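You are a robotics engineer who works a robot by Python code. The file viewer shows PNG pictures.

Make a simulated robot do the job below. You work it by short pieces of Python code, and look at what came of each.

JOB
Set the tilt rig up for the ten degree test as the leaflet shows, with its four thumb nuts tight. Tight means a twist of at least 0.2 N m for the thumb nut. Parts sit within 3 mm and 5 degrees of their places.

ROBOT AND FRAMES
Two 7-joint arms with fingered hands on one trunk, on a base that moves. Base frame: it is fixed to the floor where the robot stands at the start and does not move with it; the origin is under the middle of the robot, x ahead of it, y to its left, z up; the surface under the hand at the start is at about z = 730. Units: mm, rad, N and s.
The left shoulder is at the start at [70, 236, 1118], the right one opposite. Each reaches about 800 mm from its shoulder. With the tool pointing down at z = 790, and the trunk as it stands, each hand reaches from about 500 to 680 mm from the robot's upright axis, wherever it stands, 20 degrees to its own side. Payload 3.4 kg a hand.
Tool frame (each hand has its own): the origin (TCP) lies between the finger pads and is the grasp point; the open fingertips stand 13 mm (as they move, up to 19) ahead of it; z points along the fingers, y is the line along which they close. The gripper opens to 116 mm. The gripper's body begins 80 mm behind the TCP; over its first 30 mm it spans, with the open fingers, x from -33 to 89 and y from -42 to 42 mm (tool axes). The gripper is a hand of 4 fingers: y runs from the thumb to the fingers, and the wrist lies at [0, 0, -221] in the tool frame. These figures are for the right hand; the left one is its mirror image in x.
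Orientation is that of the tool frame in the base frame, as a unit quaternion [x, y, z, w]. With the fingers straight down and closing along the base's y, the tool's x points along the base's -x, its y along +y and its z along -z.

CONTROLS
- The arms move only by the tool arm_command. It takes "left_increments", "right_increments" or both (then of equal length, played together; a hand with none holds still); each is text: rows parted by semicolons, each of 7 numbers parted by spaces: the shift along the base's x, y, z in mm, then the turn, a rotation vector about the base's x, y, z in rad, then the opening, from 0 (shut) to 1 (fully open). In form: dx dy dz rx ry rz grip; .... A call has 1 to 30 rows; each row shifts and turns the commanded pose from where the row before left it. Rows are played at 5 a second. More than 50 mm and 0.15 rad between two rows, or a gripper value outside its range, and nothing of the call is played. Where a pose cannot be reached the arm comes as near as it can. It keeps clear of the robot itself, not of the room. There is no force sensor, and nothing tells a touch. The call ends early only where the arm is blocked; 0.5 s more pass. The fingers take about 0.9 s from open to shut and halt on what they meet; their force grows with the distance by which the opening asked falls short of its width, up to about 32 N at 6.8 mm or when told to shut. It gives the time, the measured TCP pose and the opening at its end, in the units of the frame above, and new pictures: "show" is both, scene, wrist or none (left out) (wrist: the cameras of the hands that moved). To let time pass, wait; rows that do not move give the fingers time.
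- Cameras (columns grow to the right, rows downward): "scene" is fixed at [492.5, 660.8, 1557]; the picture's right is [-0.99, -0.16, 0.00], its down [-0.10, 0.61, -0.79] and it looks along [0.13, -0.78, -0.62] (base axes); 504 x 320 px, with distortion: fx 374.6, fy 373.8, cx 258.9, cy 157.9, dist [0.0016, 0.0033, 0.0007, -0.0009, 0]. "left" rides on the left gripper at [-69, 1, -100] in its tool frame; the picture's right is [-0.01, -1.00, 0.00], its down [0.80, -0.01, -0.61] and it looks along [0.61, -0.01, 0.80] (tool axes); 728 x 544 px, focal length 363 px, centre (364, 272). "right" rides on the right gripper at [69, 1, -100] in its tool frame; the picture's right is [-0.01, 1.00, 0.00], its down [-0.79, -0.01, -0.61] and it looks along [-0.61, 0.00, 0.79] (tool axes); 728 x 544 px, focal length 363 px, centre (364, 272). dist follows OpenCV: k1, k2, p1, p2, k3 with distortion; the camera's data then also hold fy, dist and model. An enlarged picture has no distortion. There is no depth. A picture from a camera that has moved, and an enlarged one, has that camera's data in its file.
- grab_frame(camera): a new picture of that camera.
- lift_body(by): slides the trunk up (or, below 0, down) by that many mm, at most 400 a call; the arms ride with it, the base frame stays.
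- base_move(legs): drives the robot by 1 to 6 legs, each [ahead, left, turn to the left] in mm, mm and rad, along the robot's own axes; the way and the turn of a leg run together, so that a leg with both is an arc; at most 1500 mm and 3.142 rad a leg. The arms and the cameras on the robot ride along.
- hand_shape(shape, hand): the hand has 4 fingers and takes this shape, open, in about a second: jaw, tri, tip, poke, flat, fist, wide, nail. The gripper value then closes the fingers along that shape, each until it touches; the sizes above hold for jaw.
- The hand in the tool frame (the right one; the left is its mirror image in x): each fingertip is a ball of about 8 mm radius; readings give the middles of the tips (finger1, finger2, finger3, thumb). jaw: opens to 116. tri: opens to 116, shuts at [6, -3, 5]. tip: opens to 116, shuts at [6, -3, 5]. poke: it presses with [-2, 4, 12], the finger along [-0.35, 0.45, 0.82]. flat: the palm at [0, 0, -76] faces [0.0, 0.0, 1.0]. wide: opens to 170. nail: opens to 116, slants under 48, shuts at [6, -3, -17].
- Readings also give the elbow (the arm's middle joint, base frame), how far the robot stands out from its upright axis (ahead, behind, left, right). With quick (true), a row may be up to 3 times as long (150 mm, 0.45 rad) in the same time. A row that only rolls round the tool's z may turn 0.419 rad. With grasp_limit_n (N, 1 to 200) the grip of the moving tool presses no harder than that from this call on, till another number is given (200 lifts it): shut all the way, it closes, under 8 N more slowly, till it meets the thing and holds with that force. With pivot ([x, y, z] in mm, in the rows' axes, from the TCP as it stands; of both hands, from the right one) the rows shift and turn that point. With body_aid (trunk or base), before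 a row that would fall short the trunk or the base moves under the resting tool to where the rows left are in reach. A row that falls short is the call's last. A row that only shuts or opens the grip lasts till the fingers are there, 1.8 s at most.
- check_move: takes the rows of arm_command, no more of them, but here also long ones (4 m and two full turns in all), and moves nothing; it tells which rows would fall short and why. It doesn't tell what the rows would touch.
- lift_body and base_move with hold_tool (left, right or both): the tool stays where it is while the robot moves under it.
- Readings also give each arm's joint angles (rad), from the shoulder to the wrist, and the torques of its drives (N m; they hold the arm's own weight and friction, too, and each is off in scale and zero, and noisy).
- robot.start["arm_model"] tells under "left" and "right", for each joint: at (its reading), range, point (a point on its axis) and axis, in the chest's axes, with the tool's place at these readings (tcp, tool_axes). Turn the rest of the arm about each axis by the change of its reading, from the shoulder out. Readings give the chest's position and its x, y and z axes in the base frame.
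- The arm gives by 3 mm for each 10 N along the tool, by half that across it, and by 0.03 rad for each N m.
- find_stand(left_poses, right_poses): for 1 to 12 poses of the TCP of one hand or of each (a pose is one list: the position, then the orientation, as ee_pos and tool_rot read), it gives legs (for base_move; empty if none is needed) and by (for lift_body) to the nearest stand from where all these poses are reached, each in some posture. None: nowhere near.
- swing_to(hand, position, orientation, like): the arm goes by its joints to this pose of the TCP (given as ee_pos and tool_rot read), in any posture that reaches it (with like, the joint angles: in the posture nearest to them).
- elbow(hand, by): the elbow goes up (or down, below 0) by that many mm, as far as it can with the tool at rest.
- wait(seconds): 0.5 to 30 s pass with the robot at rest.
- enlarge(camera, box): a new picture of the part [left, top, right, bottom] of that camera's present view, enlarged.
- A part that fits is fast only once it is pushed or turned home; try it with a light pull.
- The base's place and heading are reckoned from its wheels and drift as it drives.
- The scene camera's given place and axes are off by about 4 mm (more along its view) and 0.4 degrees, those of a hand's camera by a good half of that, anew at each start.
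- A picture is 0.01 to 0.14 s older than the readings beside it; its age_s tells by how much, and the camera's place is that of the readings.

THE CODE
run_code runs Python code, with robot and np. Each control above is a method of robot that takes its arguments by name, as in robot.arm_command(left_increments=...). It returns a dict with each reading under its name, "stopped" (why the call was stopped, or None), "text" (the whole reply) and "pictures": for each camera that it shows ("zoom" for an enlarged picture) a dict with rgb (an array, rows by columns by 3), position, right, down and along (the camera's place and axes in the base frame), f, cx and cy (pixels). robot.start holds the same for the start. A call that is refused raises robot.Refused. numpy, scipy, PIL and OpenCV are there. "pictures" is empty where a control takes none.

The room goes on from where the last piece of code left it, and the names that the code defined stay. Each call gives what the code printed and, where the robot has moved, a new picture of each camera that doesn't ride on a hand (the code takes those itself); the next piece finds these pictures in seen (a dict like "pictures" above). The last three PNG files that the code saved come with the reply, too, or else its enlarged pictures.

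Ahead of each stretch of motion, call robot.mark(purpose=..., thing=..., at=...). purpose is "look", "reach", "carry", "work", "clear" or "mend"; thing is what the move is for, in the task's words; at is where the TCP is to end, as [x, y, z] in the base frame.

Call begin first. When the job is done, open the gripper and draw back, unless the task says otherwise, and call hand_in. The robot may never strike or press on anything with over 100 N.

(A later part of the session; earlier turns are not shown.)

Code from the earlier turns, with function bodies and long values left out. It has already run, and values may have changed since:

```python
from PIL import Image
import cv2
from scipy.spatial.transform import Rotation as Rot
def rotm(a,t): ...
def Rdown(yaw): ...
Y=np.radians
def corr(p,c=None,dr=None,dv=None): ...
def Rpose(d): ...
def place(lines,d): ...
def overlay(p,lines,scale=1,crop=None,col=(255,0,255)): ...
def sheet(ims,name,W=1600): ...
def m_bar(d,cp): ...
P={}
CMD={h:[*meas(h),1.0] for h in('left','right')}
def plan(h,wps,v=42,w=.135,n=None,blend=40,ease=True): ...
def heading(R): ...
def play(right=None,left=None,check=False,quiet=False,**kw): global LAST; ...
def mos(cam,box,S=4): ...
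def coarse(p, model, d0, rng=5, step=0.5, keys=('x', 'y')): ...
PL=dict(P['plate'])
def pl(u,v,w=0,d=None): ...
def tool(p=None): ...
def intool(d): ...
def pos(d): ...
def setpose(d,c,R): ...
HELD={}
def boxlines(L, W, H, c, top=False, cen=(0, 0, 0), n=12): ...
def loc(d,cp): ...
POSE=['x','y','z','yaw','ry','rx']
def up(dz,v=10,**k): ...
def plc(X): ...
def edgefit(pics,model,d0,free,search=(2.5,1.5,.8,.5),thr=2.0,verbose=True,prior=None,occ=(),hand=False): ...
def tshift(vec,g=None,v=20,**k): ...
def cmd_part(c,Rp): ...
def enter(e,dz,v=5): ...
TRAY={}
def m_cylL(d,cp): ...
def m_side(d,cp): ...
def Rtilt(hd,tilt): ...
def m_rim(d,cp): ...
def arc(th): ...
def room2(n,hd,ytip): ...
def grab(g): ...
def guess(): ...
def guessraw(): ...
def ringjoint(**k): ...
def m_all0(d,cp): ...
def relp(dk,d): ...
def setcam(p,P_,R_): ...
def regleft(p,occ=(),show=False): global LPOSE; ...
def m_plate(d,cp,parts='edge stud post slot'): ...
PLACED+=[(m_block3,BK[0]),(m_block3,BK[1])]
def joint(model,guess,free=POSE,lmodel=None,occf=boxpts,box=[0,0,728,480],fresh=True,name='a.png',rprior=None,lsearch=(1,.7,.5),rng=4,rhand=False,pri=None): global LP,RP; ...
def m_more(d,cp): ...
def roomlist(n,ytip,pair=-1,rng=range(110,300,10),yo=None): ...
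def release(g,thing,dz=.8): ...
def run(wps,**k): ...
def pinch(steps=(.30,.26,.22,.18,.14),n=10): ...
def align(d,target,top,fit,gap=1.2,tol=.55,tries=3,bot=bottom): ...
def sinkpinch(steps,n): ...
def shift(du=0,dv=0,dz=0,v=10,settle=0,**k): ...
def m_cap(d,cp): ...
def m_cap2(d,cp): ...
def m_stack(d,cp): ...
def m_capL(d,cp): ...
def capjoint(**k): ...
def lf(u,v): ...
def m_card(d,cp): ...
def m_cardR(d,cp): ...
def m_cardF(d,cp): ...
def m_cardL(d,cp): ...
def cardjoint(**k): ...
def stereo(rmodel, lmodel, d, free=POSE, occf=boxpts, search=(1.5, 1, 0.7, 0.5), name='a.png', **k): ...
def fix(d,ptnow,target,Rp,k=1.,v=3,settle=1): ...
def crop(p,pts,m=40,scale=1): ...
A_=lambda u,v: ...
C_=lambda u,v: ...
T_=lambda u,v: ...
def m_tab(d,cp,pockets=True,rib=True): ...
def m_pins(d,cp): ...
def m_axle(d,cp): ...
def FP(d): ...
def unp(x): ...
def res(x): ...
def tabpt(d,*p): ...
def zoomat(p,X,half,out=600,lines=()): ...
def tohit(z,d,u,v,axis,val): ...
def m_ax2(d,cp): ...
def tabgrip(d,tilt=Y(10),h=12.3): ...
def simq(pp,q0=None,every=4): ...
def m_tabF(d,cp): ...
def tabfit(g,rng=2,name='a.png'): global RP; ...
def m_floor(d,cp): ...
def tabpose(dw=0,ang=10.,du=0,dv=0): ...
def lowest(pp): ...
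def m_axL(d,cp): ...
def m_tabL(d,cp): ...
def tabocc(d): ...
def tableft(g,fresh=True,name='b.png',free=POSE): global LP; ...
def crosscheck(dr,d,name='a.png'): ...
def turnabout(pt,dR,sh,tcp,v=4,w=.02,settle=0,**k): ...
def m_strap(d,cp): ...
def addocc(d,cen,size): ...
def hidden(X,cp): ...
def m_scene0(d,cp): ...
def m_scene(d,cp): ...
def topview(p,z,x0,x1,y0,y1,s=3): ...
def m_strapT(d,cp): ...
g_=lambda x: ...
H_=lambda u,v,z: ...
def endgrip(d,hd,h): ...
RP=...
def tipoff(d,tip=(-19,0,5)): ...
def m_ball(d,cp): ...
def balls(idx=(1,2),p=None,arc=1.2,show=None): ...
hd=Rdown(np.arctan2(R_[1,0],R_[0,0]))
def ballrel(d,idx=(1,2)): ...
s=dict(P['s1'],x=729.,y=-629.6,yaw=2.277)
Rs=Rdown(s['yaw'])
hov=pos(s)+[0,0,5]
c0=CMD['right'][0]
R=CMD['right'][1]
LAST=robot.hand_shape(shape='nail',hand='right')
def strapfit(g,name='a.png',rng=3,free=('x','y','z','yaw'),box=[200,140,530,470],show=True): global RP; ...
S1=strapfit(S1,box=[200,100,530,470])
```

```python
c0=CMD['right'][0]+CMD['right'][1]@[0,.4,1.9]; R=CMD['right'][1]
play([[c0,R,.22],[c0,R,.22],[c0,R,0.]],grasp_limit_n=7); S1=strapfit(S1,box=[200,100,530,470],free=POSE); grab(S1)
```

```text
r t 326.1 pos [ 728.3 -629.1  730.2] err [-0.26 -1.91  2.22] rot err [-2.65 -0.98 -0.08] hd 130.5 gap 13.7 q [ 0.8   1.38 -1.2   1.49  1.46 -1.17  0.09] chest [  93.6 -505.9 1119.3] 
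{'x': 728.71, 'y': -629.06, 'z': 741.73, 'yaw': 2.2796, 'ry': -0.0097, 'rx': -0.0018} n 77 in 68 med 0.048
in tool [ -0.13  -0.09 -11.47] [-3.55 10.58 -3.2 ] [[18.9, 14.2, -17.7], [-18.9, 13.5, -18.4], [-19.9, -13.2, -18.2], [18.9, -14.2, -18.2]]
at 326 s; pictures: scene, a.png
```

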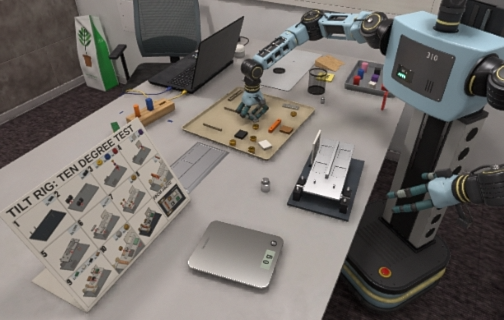

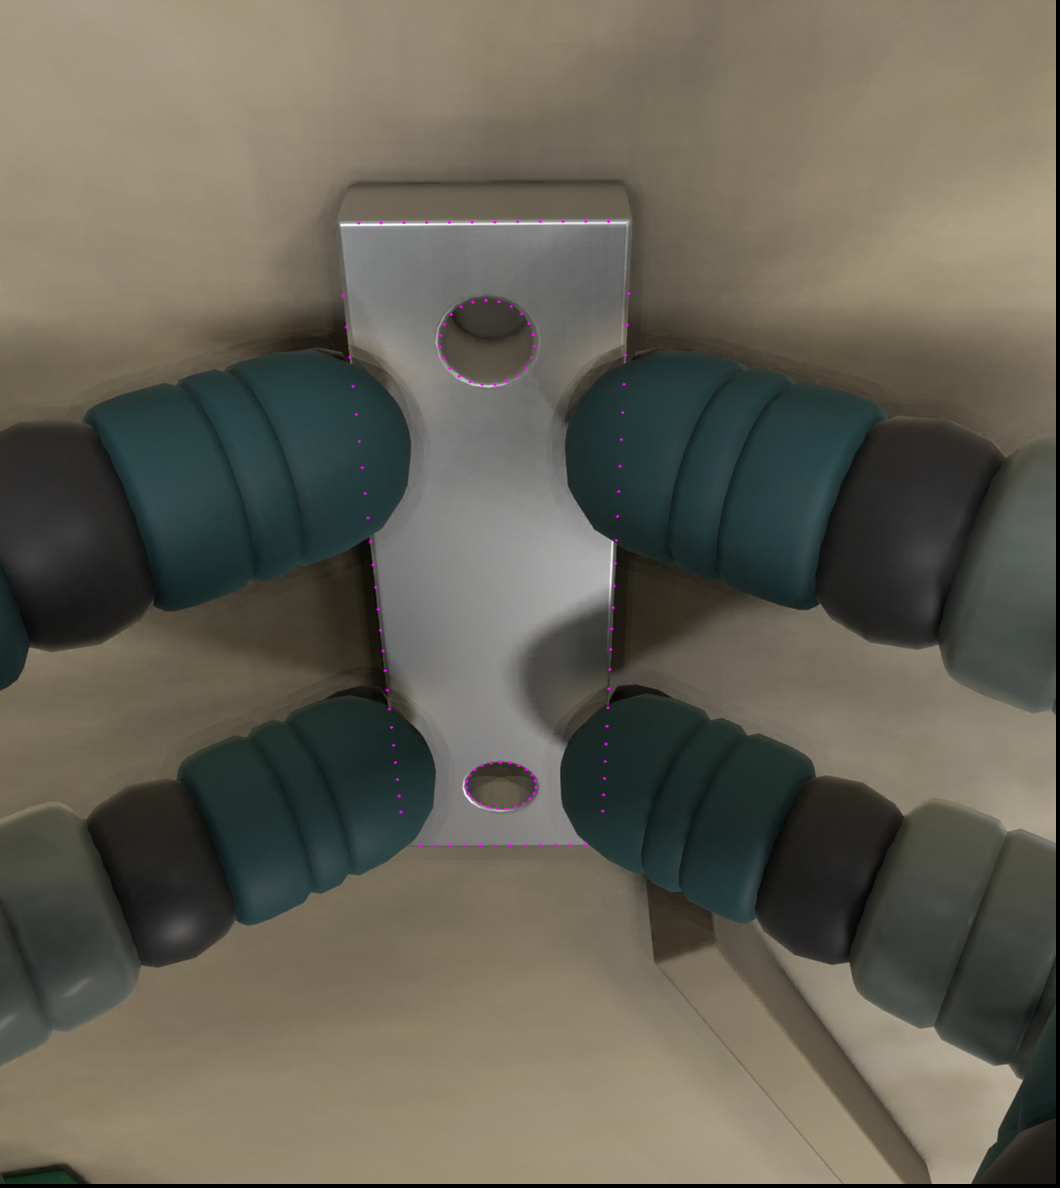

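```python
robot.mark(purpose='carry',thing='strap',at=list(map(float,pl(0,72,34))))
up(8,v=3); S1=strapfit(guessraw(),box=[200,100,530,470],free=POSE,name='b.png'); t1=LAST['clock']
if intool(S1)[2]<-9.5:
    up(8,v=2); S1=strapfit(guessraw(),box=[200,100,530,470],free=POSE)
```

```text
r t 327.1 pos [ 729.2 -628.9  733.8] err [ 0.64 -1.71 -2.18] rot err [-1.82  0.84 -0.08] hd 130.5 gap 12.7 q [ 0.81  1.39 -1.2   1.5   1.46 -1.18  0.09] chest [  94.1 -506.  1119.2] 
{'x': 728.59, 'y': -629.92, 'z': 745.73, 'yaw': 2.2798, 'ry': -0.0131, 'rx': 0.0027} n 77 in 66 med 0.045
in tool [ -0.08  -0.2  -10.95] [-1.25 14.17 -2.84] [[18.9, 14.2, -17.7], [-18.9, 13.5, -18.4], [-19.9, -13.2, -18.2], [18.9, -14.2, -18.2]]
r t 328.5 pos [ 729.3 -627.   741.7] err [ 0.74  0.19 -2.28] rot err [-1.82  0.84  2.57] hd 130.6 gap 12.7 q [ 0.81  1.4  -1.19  1.52  1.46 -1.2   0.1 ] chest [  94.  -505.9 1119.7] 
{'x': 729.66, 'y': -627.38, 'z': 752.8, 'yaw': 2.2815, 'ry': -0.0134, 'rx': 0.0001} n 77 in 65 med 0.042
in tool [ -0.09  -0.2  -10.93] [-2.56 14.37 -3.06] [[18.9, 14.2, -17.7], [-18.9, 13.5, -18.4], [-19.9, -13.2, -18.2], [18.9, -14.2, -18.2]]
at 328 s; pictures: scene, b.png, a.png
```

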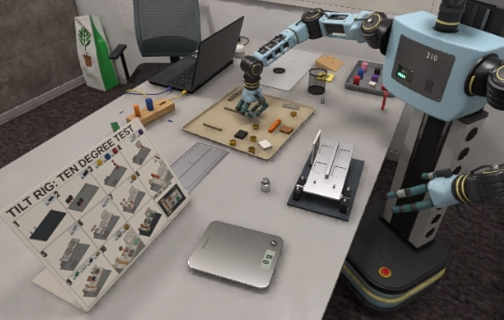

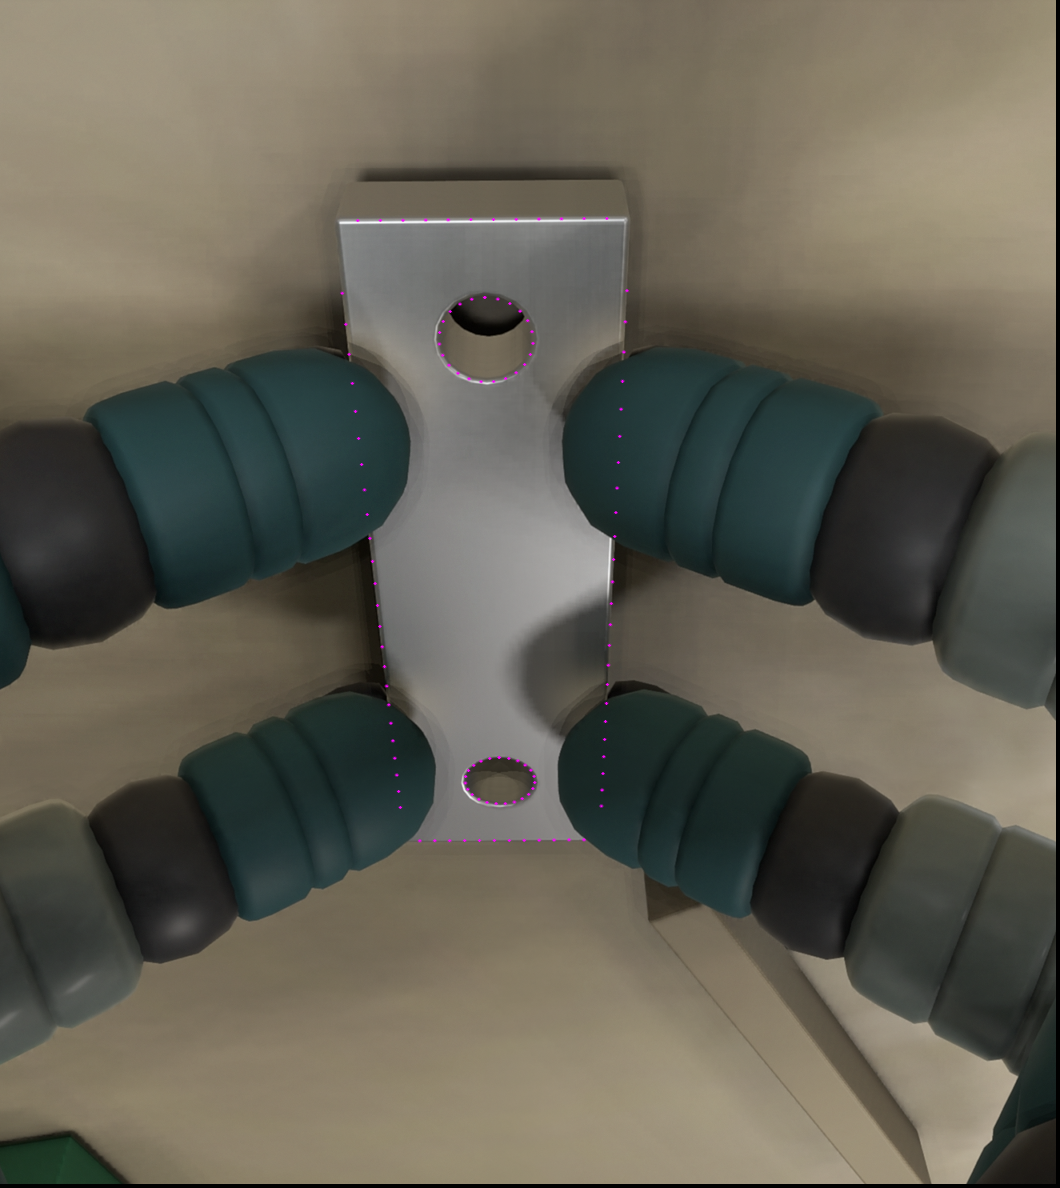

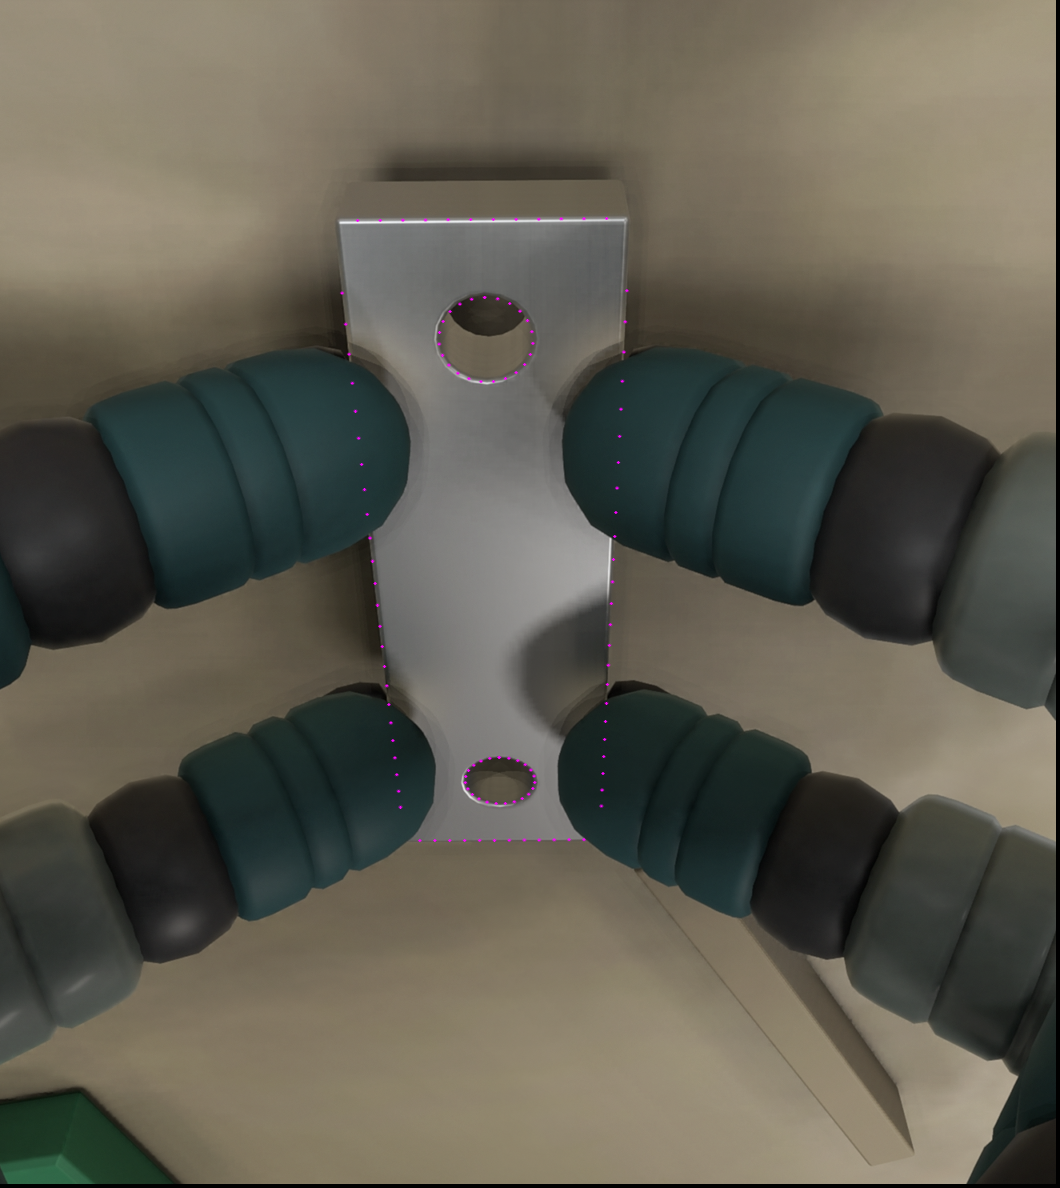

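```python
grab(S1); TRAY.pop('s1')
Rs=Rpose(PL)@rotm([0,0,1],np.pi); c1,R1=cmd_part(pl(0,72,52.4+8+4),Rs); c1=c1+Rpose(PL)@[-1.5,1,0]+[0,0,.5]; print(c1,heading(R1),R1[:,2])
robot.mark(purpose='carry',thing='strap',at=list(map(float,c1-[0,0,14])))
c0=CMD['right'][0]
run([(c0+[-15,35,45],),(np.array([610,-350,815.]),Rdown(Y(100))),(c1+[0,0,22],R1),(c1,R1)],v=36)
def m_strapL(d,cp): return m_bar(d,cp)[:4]+place(boxlines(d['L'],d['W'],d['H'],loc(d,cp)),d)
def strapjoint(**k): return joint(m_bar,guessraw(),lmodel=m_strapL,rng=1.5,box=[0,0,728,500],**k)
d=strapjoint(); d=stereo(m_bar,m_strapL,d)
def holes(d): 
    a,b=[plc(tabpt(d,s*d['hs'],0,-d['H'])) for s in(1,-1)]; print('hole bottoms',a,b); return a,b
holes(d)
```

```text
[ 496.72 -198.82  796.31] 78.2551730374011 [-0.   -0.01 -1.  ]
17 rows: every row is in reach
right 
r t 332.9 pos [ 495.4 -199.8  795.5] err [-1.32 -0.98 -0.81] rot err [-0.94 -1.12  5.23] hd 78.6 gap 12.6 q [ 1.15  0.19 -1.29  1.28  1.12 -1.64  1.9 ] chest [  93.5 -503.6 1120.2] 
{'x': 496.46, 'y': -202.83, 'z': 806.34, 'yaw': 1.3711, 'ry': -0.0067, 'rx': 0.0012} n 95 in 83 med 0.052
{'x': 494.94, 'y': -201.88, 'z': 806.23, 'yaw': 1.3687, 'ry': -0.0032, 'rx': 0.0048} n 590 in 384 med 0.132
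 shift [-1.51  0.95 -0.11] pose [ 1.91 72.07 63.89] [-1.66 -3.23  4.82] in tool [ -0.23  -0.15 -10.79]
{'x': 494.99, 'y': -201.74, 'z': 806.27, 'yaw': 1.3704, 'ry': -0.0011, 'rx': 0.0196} n 229 in 164 med 0.102
 stereo [ 1.76 72.09 63.94] [ 0.04 -1.13 19.63]
hole bottoms [-24.25  71.93  55.97] [27.75 71.93 55.91]
at 333 s; pictures: scene, a.png
```

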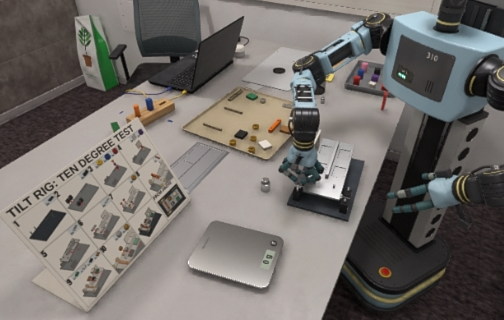

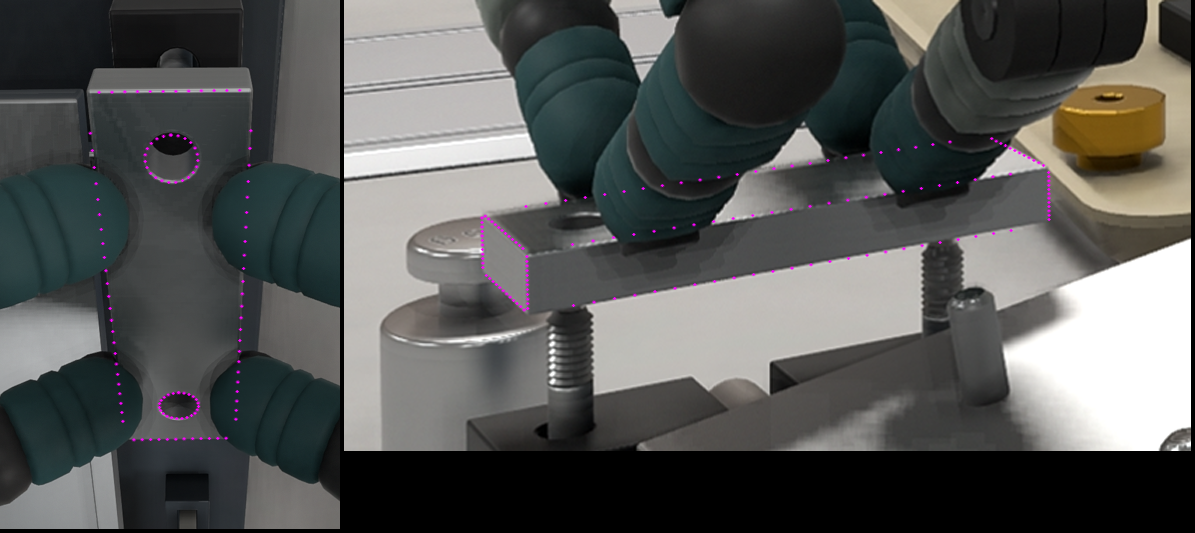

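```python
shift(-1.75,.05,-2.2,v=3,settle=1); d=strapjoint(); d=stereo(m_bar,m_strapL,d); a,b=holes(d)
```

```text
r t 333.7 pos [ 496.5 -199.6  794.2] err [-0.62 -2.48  0.09] rot err [-3.76 -0.84  5.24] hd 78.6 gap 12.6 q [ 1.15  0.19 -1.29  1.26  1.12 -1.63  1.89] chest [  93.5 -503.6 1120.2] 
{'x': 497.27, 'y': -200.71, 'z': 804.18, 'yaw': 1.37, 'ry': -0.0077, 'rx': -0.0011} n 93 in 83 med 0.051
{'x': 495.96, 'y': -200.3, 'z': 804.43, 'yaw': 1.3689, 'ry': -0.0074, 'rx': 0.0019} n 591 in 408 med 0.108
 shift [-1.31  0.41  0.24] pose [ 0.16 72.75 62.09] [-1.43 -7.39  1.91] in tool [ -0.23  -0.16 -10.8 ]
{'x': 496.04, 'y': -200.25, 'z': 804.13, 'yaw': 1.3709, 'ry': 0.0004, 'rx': 0.0067} n 230 in 171 med 0.094
 stereo [ 0.1  72.82 61.8 ] [0.56 0.39 6.69]
hole bottoms [-25.9   72.75  53.79] [26.1  72.78 53.81]
at 334 s; pictures: scene, a.png
```

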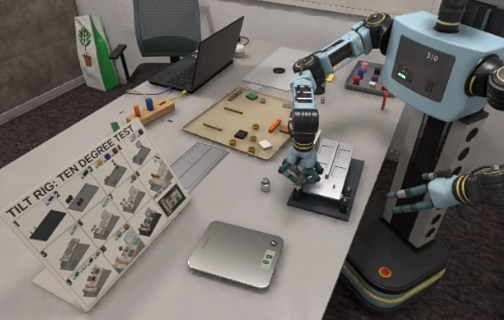

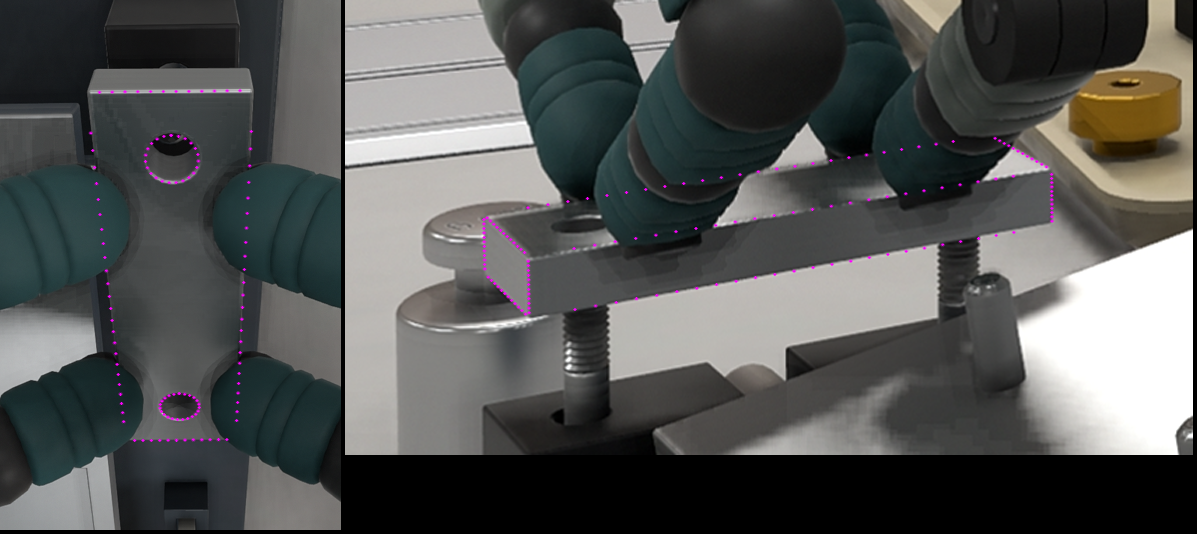

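```python
enter((-.1,-.75),5,v=2.5); d=strapjoint(); d=stereo(m_bar,m_strapL,d); a,b=holes(d)
```

```text
r t 334.6 pos [ 495.9 -198.8  788.3] err [-0.5  -1.93 -0.81] rot err [-0.94 -1.12  5.23] hd 78.6 gap 12.6 q [ 1.14  0.18 -1.29  1.25  1.11 -1.62  1.89] chest [  93.5 -503.6 1120.2] 
{'x': 496.4, 'y': -199.43, 'z': 800.11, 'yaw': 1.3695, 'ry': -0.0085, 'rx': -0.0025} n 95 in 87 med 0.056
{'x': 495.69, 'y': -199.76, 'z': 799.68, 'yaw': 1.3694, 'ry': -0.0027, 'rx': 0.001} n 576 in 383 med 0.136
 shift [-0.7  -0.33 -0.44] pose [-0.32 72.38 57.34] [-0.88 -2.67  0.96] in tool [ -0.22  -0.16 -10.79]
{'x': 495.7, 'y': -199.5, 'z': 799.72, 'yaw': 1.3702, 'ry': 0.0008, 'rx': 0.0111} n 230 in 186 med 0.087
 stereo [-0.58 72.34 57.39] [-0.1   0.82 11.09]
hole bottoms [-26.57  72.26  49.37] [25.43 72.25 49.41]
at 335 s; pictures: scene, a.png
```

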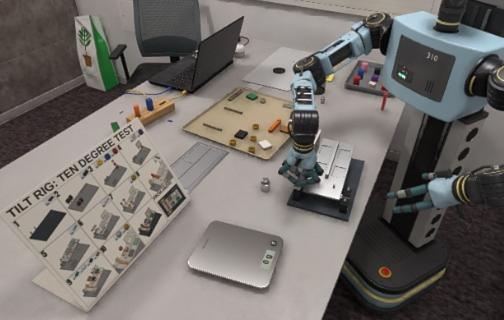

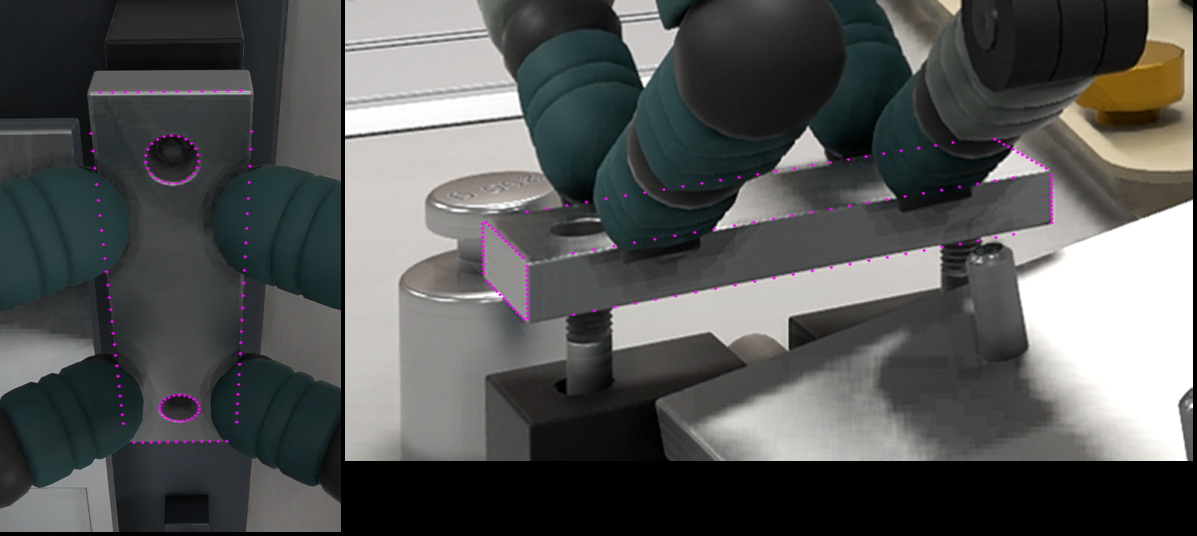

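```python
shift(.4,-.2,-9,v=4,quiet=True)
robot.mark(purpose='clear',thing='strap',at=list(map(float,CMD['right'][0]+[0,0,60])))
c0=CMD['right'][0]; R=CMD['right'][1]; play([[c0,R,.14],[c0+[0,0,1],R,.2],[c0+[0,0,4],R,.22],[c0+[0,0,12],R,.24]])
g=setpose(d,pl(0,72,43.9),Rpose(PL)@rotm([0,0,1],np.pi))
d=joint(m_bar,g,lmodel=m_strapL,rng=4,box=[0,0,728,500]); d=stereo(m_bar,m_strapL,d); holes(d)
```

```text
r t 337.0 pos [ 497.9 -197.2  791.7] err [ 1.77  0.02 -0.41] rot err [-0.94 -1.12  5.23] hd 78.6 gap 28.7 q [ 1.14  0.18 -1.28  1.25  1.11 -1.63  1.88] chest [  94.5 -503.2 1120.5] 
{'x': 497.25, 'y': -199.69, 'z': 786.67, 'yaw': 1.3703, 'ry': -0.0221, 'rx': 0.0021} n 113 in 93 med 0.033
{'x': 495.22, 'y': -199.98, 'z': 786.6, 'yaw': 1.3694, 'ry': -0.0181, 'rx': 0.0062} n 652 in 435 med 0.124
 shift [-2.03 -0.29 -0.07] pose [-0.01 71.97 44.26] [ -0.92 -18.08   6.19] in tool [-1.27 -1.73  4.83]
{'x': 495.25, 'y': -199.8, 'z': 786.33, 'yaw': 1.3697, 'ry': -0.0045, 'rx': -0.0039} n 228 in 177 med 0.072
 stereo [-0.19 71.96 44.  ] [-0.58 -4.52 -3.89]
hole bottoms [-26.22  72.01  36.12] [25.78 71.98 35.88]
at 337 s; pictures: scene, a.png
```

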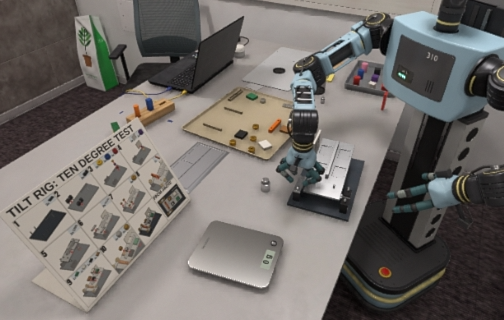

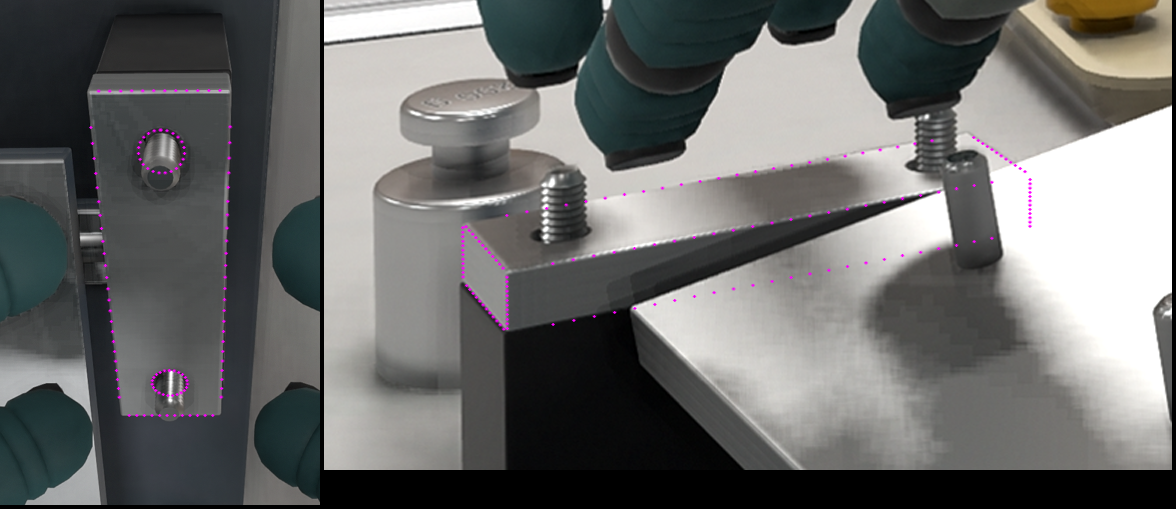

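```python
ST1=setpose(d,pl(-.1,72,43.9),Rpose(PL)); PLACED.append((m_strap,ST1)); addocc(ST1,(0,0,-4),(72,22,8))
s=P['s2']; Rs=Rdown(s['yaw']); hov=pos(s)-Rs@[6,0,0]+[0,0,5]; c0=CMD['right'][0]
robot.mark(purpose='reach',thing='strap',at=list(map(float,hov-[0,0,16])))
run([(c0+[5,0,28],None,.24),(np.array([610,-400,815.]),Rdown(Y(110))),(hov+[3,15,35],Rs,.22),(hov,Rs,.2)],blend=30)
S2=strapfit(s,rng=6,box=[60,40,660,470])
q=corr(RP); im=topview(RP,745,520,660,-810,-700,8)
for l in m_bar(dict(S2,z=745),q['position']):
    for x,y,_ in l: cv2.circle(im,(int((x-520)*8),int((-700-y)*8)),1,(255,0,255),-1)
Image.fromarray(im).save('b.png')
```

```text
17 rows: every row is in reach
right 
r t 341.6 pos [ 589.5 -750.6  744. ] err [ 2.33 -1.36 -1.7 ] rot err [-5.76  2.61 -1.3 ] hd 168.0 gap 22.9 q [ 0.79  1.98 -1.57  2.06  1.48 -0.8  -0.55] chest [  94.6 -507.  1123. ] 
{'x': 581.91, 'y': -747.51, 'z': 739.63, 'yaw': 2.9304} n 120 in 77 med 0.063
in tool [8.02 3.25 4.12] [-6.8  -0.48  1.12] [[19.2, 19.3, -16.6], [-19.4, 18.7, -17.7], [-19.1, -19.9, -16.9], [18.9, -19.3, -16.4]]
at 342 s; pictures: scene, a.png, b.png
```

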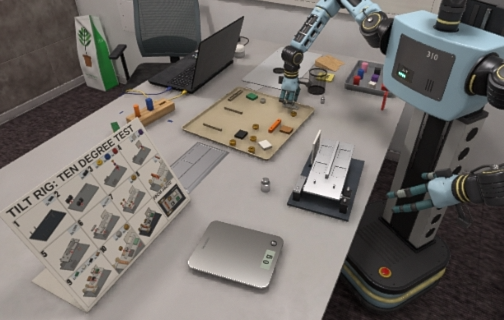

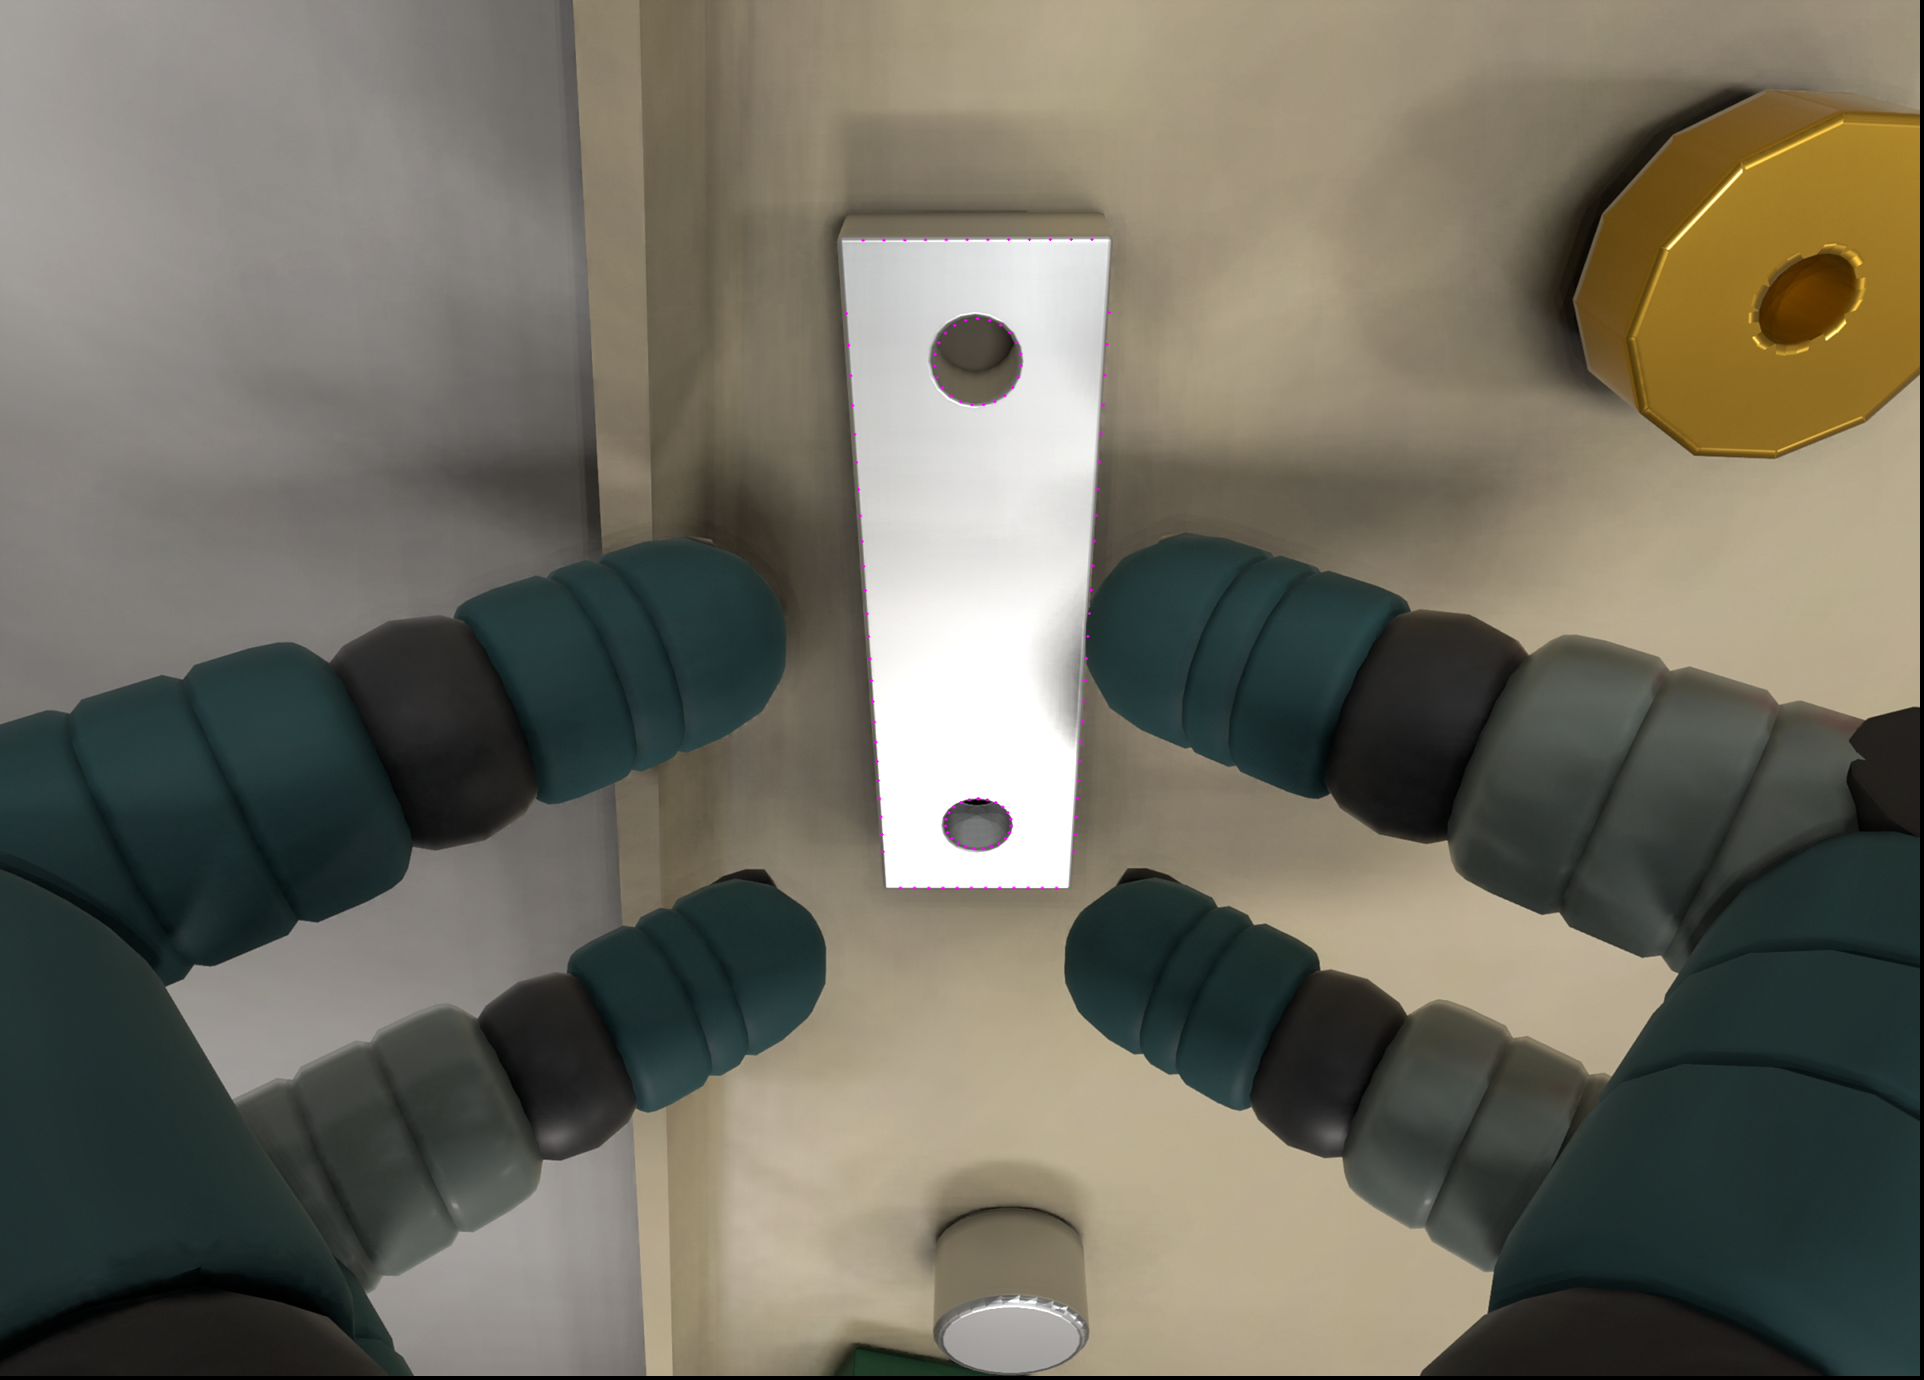

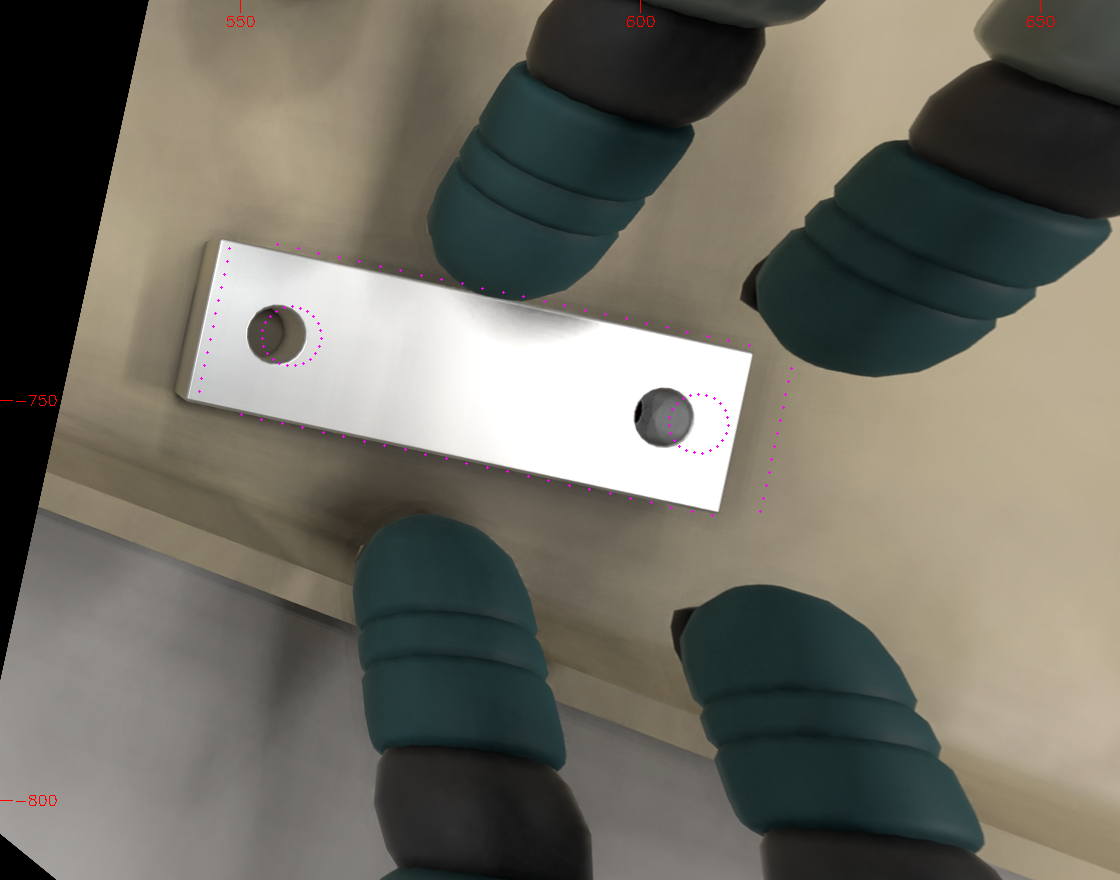

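```python
e=intool(S2)-[6,0,-11.5]; c0=CMD['right'][0]; R=CMD['right'][1]
play(plan('right',[(c0+R@[e[0],e[1],e[2]-9],None,.18),(c0+R@e,None,.18)],v=7,blend=4)); S2=strapfit(S2,box=[200,100,530,470])
```

```text
r t 342.7 pos [ 586.2 -745.8  729.1] err [ 0.34 -0.15 -0.98] rot err [-5.76  2.61 -1.3 ] hd 168.0 gap 21.1 q [ 0.78  1.93 -1.59  2.04  1.45 -0.77 -0.51] chest [  94.6 -507.  1123. ] 
{'x': 582.15, 'y': -746.9, 'z': 740.74, 'yaw': 2.9307} n 102 in 81 med 0.033
in tool [  5.28  -1.97 -10.71] [-8.13 -1.42  2.16] [[19.3, 17.6, -17.1], [-18.9, 17.8, -16.7], [-18.5, -17.8, -17.6], [18.9, -18.6, -17.6]]
at 343 s; pictures: scene, a.png
```

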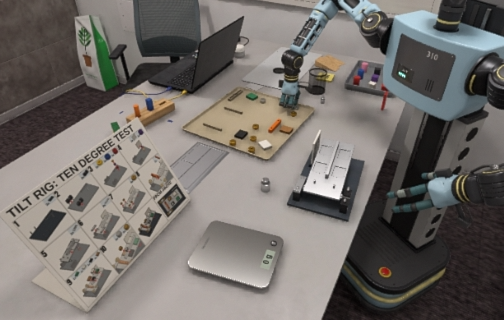

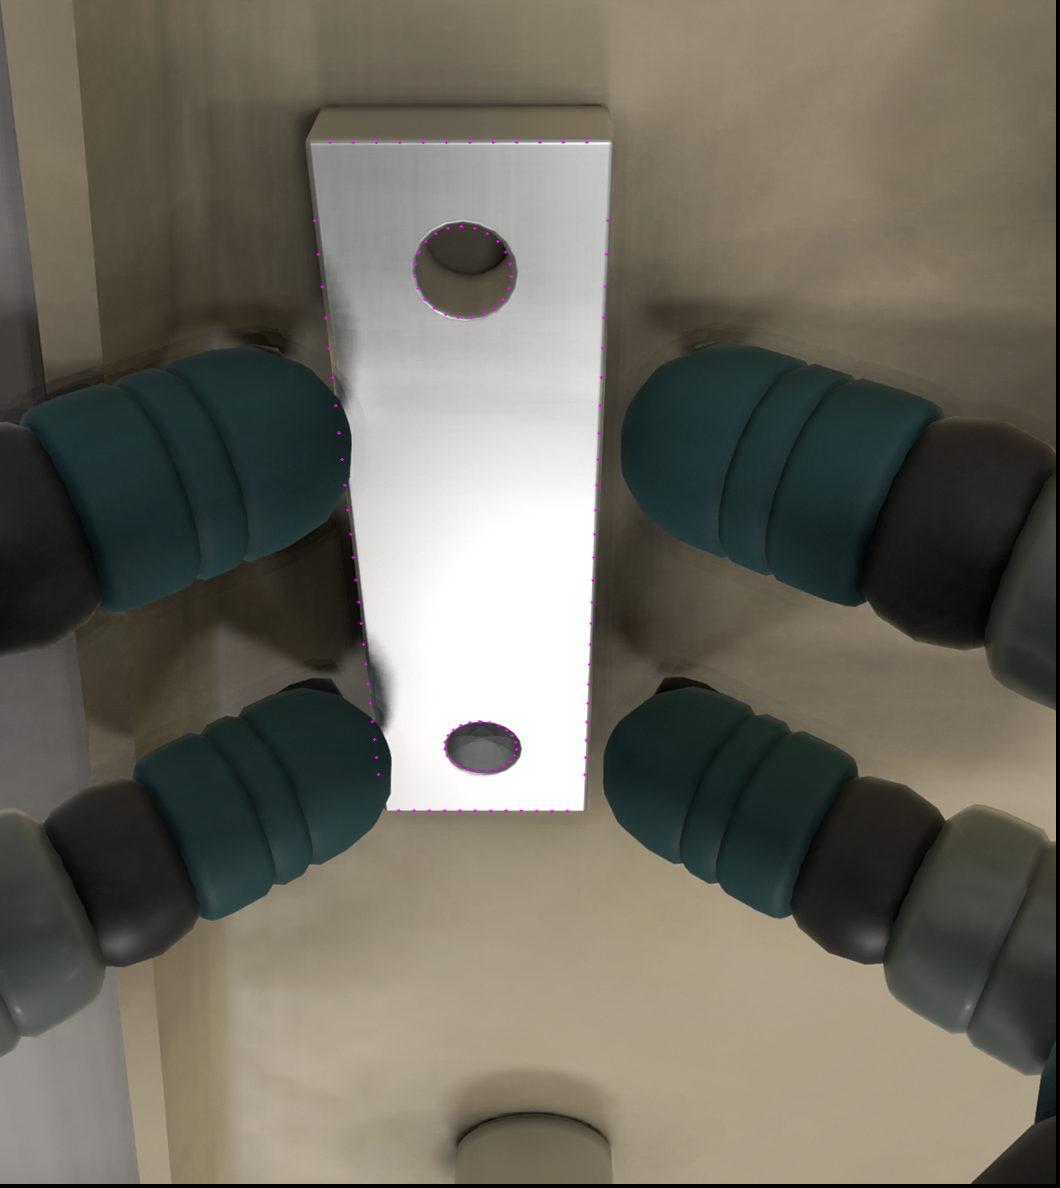

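```python
c0=CMD['right'][0]+CMD['right'][1]@[0,-1.4,1.2]; R=CMD['right'][1]
play([[c0,R,.18],[c0,R,.18],[c0,R,0.]],grasp_limit_n=7); S2=strapfit(S2,box=[200,100,530,470],free=POSE,name='b.png'); grab(S2)
robot.mark(purpose='carry',thing='strap',at=list(map(float,pl(-5,-72,34))))
if -13<intool(S2)[2]<-10.6: up(10,v=3.5); S2=strapfit(guessraw(),box=[200,100,530,470],free=POSE)
```

```text
r t 344.3 pos [ 585.4 -747.4  729.5] err [-0.17 -0.38  0.62] rot err [ 1.78 -2.2  -3.5 ] hd 167.8 gap 12.4 q [ 0.78  1.94 -1.59  2.04  1.45 -0.76 -0.52] chest [  93.5 -507.  1121.5] 
{'x': 581.32, 'y': -747.36, 'z': 741.15, 'yaw': 2.9274, 'ry': -0.0087, 'rx': 0.0029} n 78 in 57 med 0.051
in tool [  4.94   0.12 -10.83] [ 1.92 10.64  3.86] [[19.0, 13.8, -17.9], [-19.1, 14.4, -18.0], [-18.2, -14.5, -17.8], [19.2, -14.1, -18.0]]
r t 345.5 pos [ 586.3 -747.1  737.7] err [ 0.73 -0.08 -1.18] rot err [ 1.57 -4.19 -1.51] hd 167.9 gap 11.9 q [ 0.78  1.97 -1.58  2.06  1.47 -0.78 -0.53] chest [  94.2 -505.6 1122.4] 
{'x': 581.78, 'y': -747.77, 'z': 747.84, 'yaw': 2.9299, 'ry': 0.0026, 'rx': 0.0083} n 78 in 57 med 0.042
in tool [  4.75   0.13 -10.23] [7.56 2.3  2.26] [[19.1, 14.2, -16.7], [-19.5, 13.9, -17.4], [-18.2, -14.5, -17.8], [19.2, -14.1, -18.0]]
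at 345 s; pictures: scene, b.png, a.png
```

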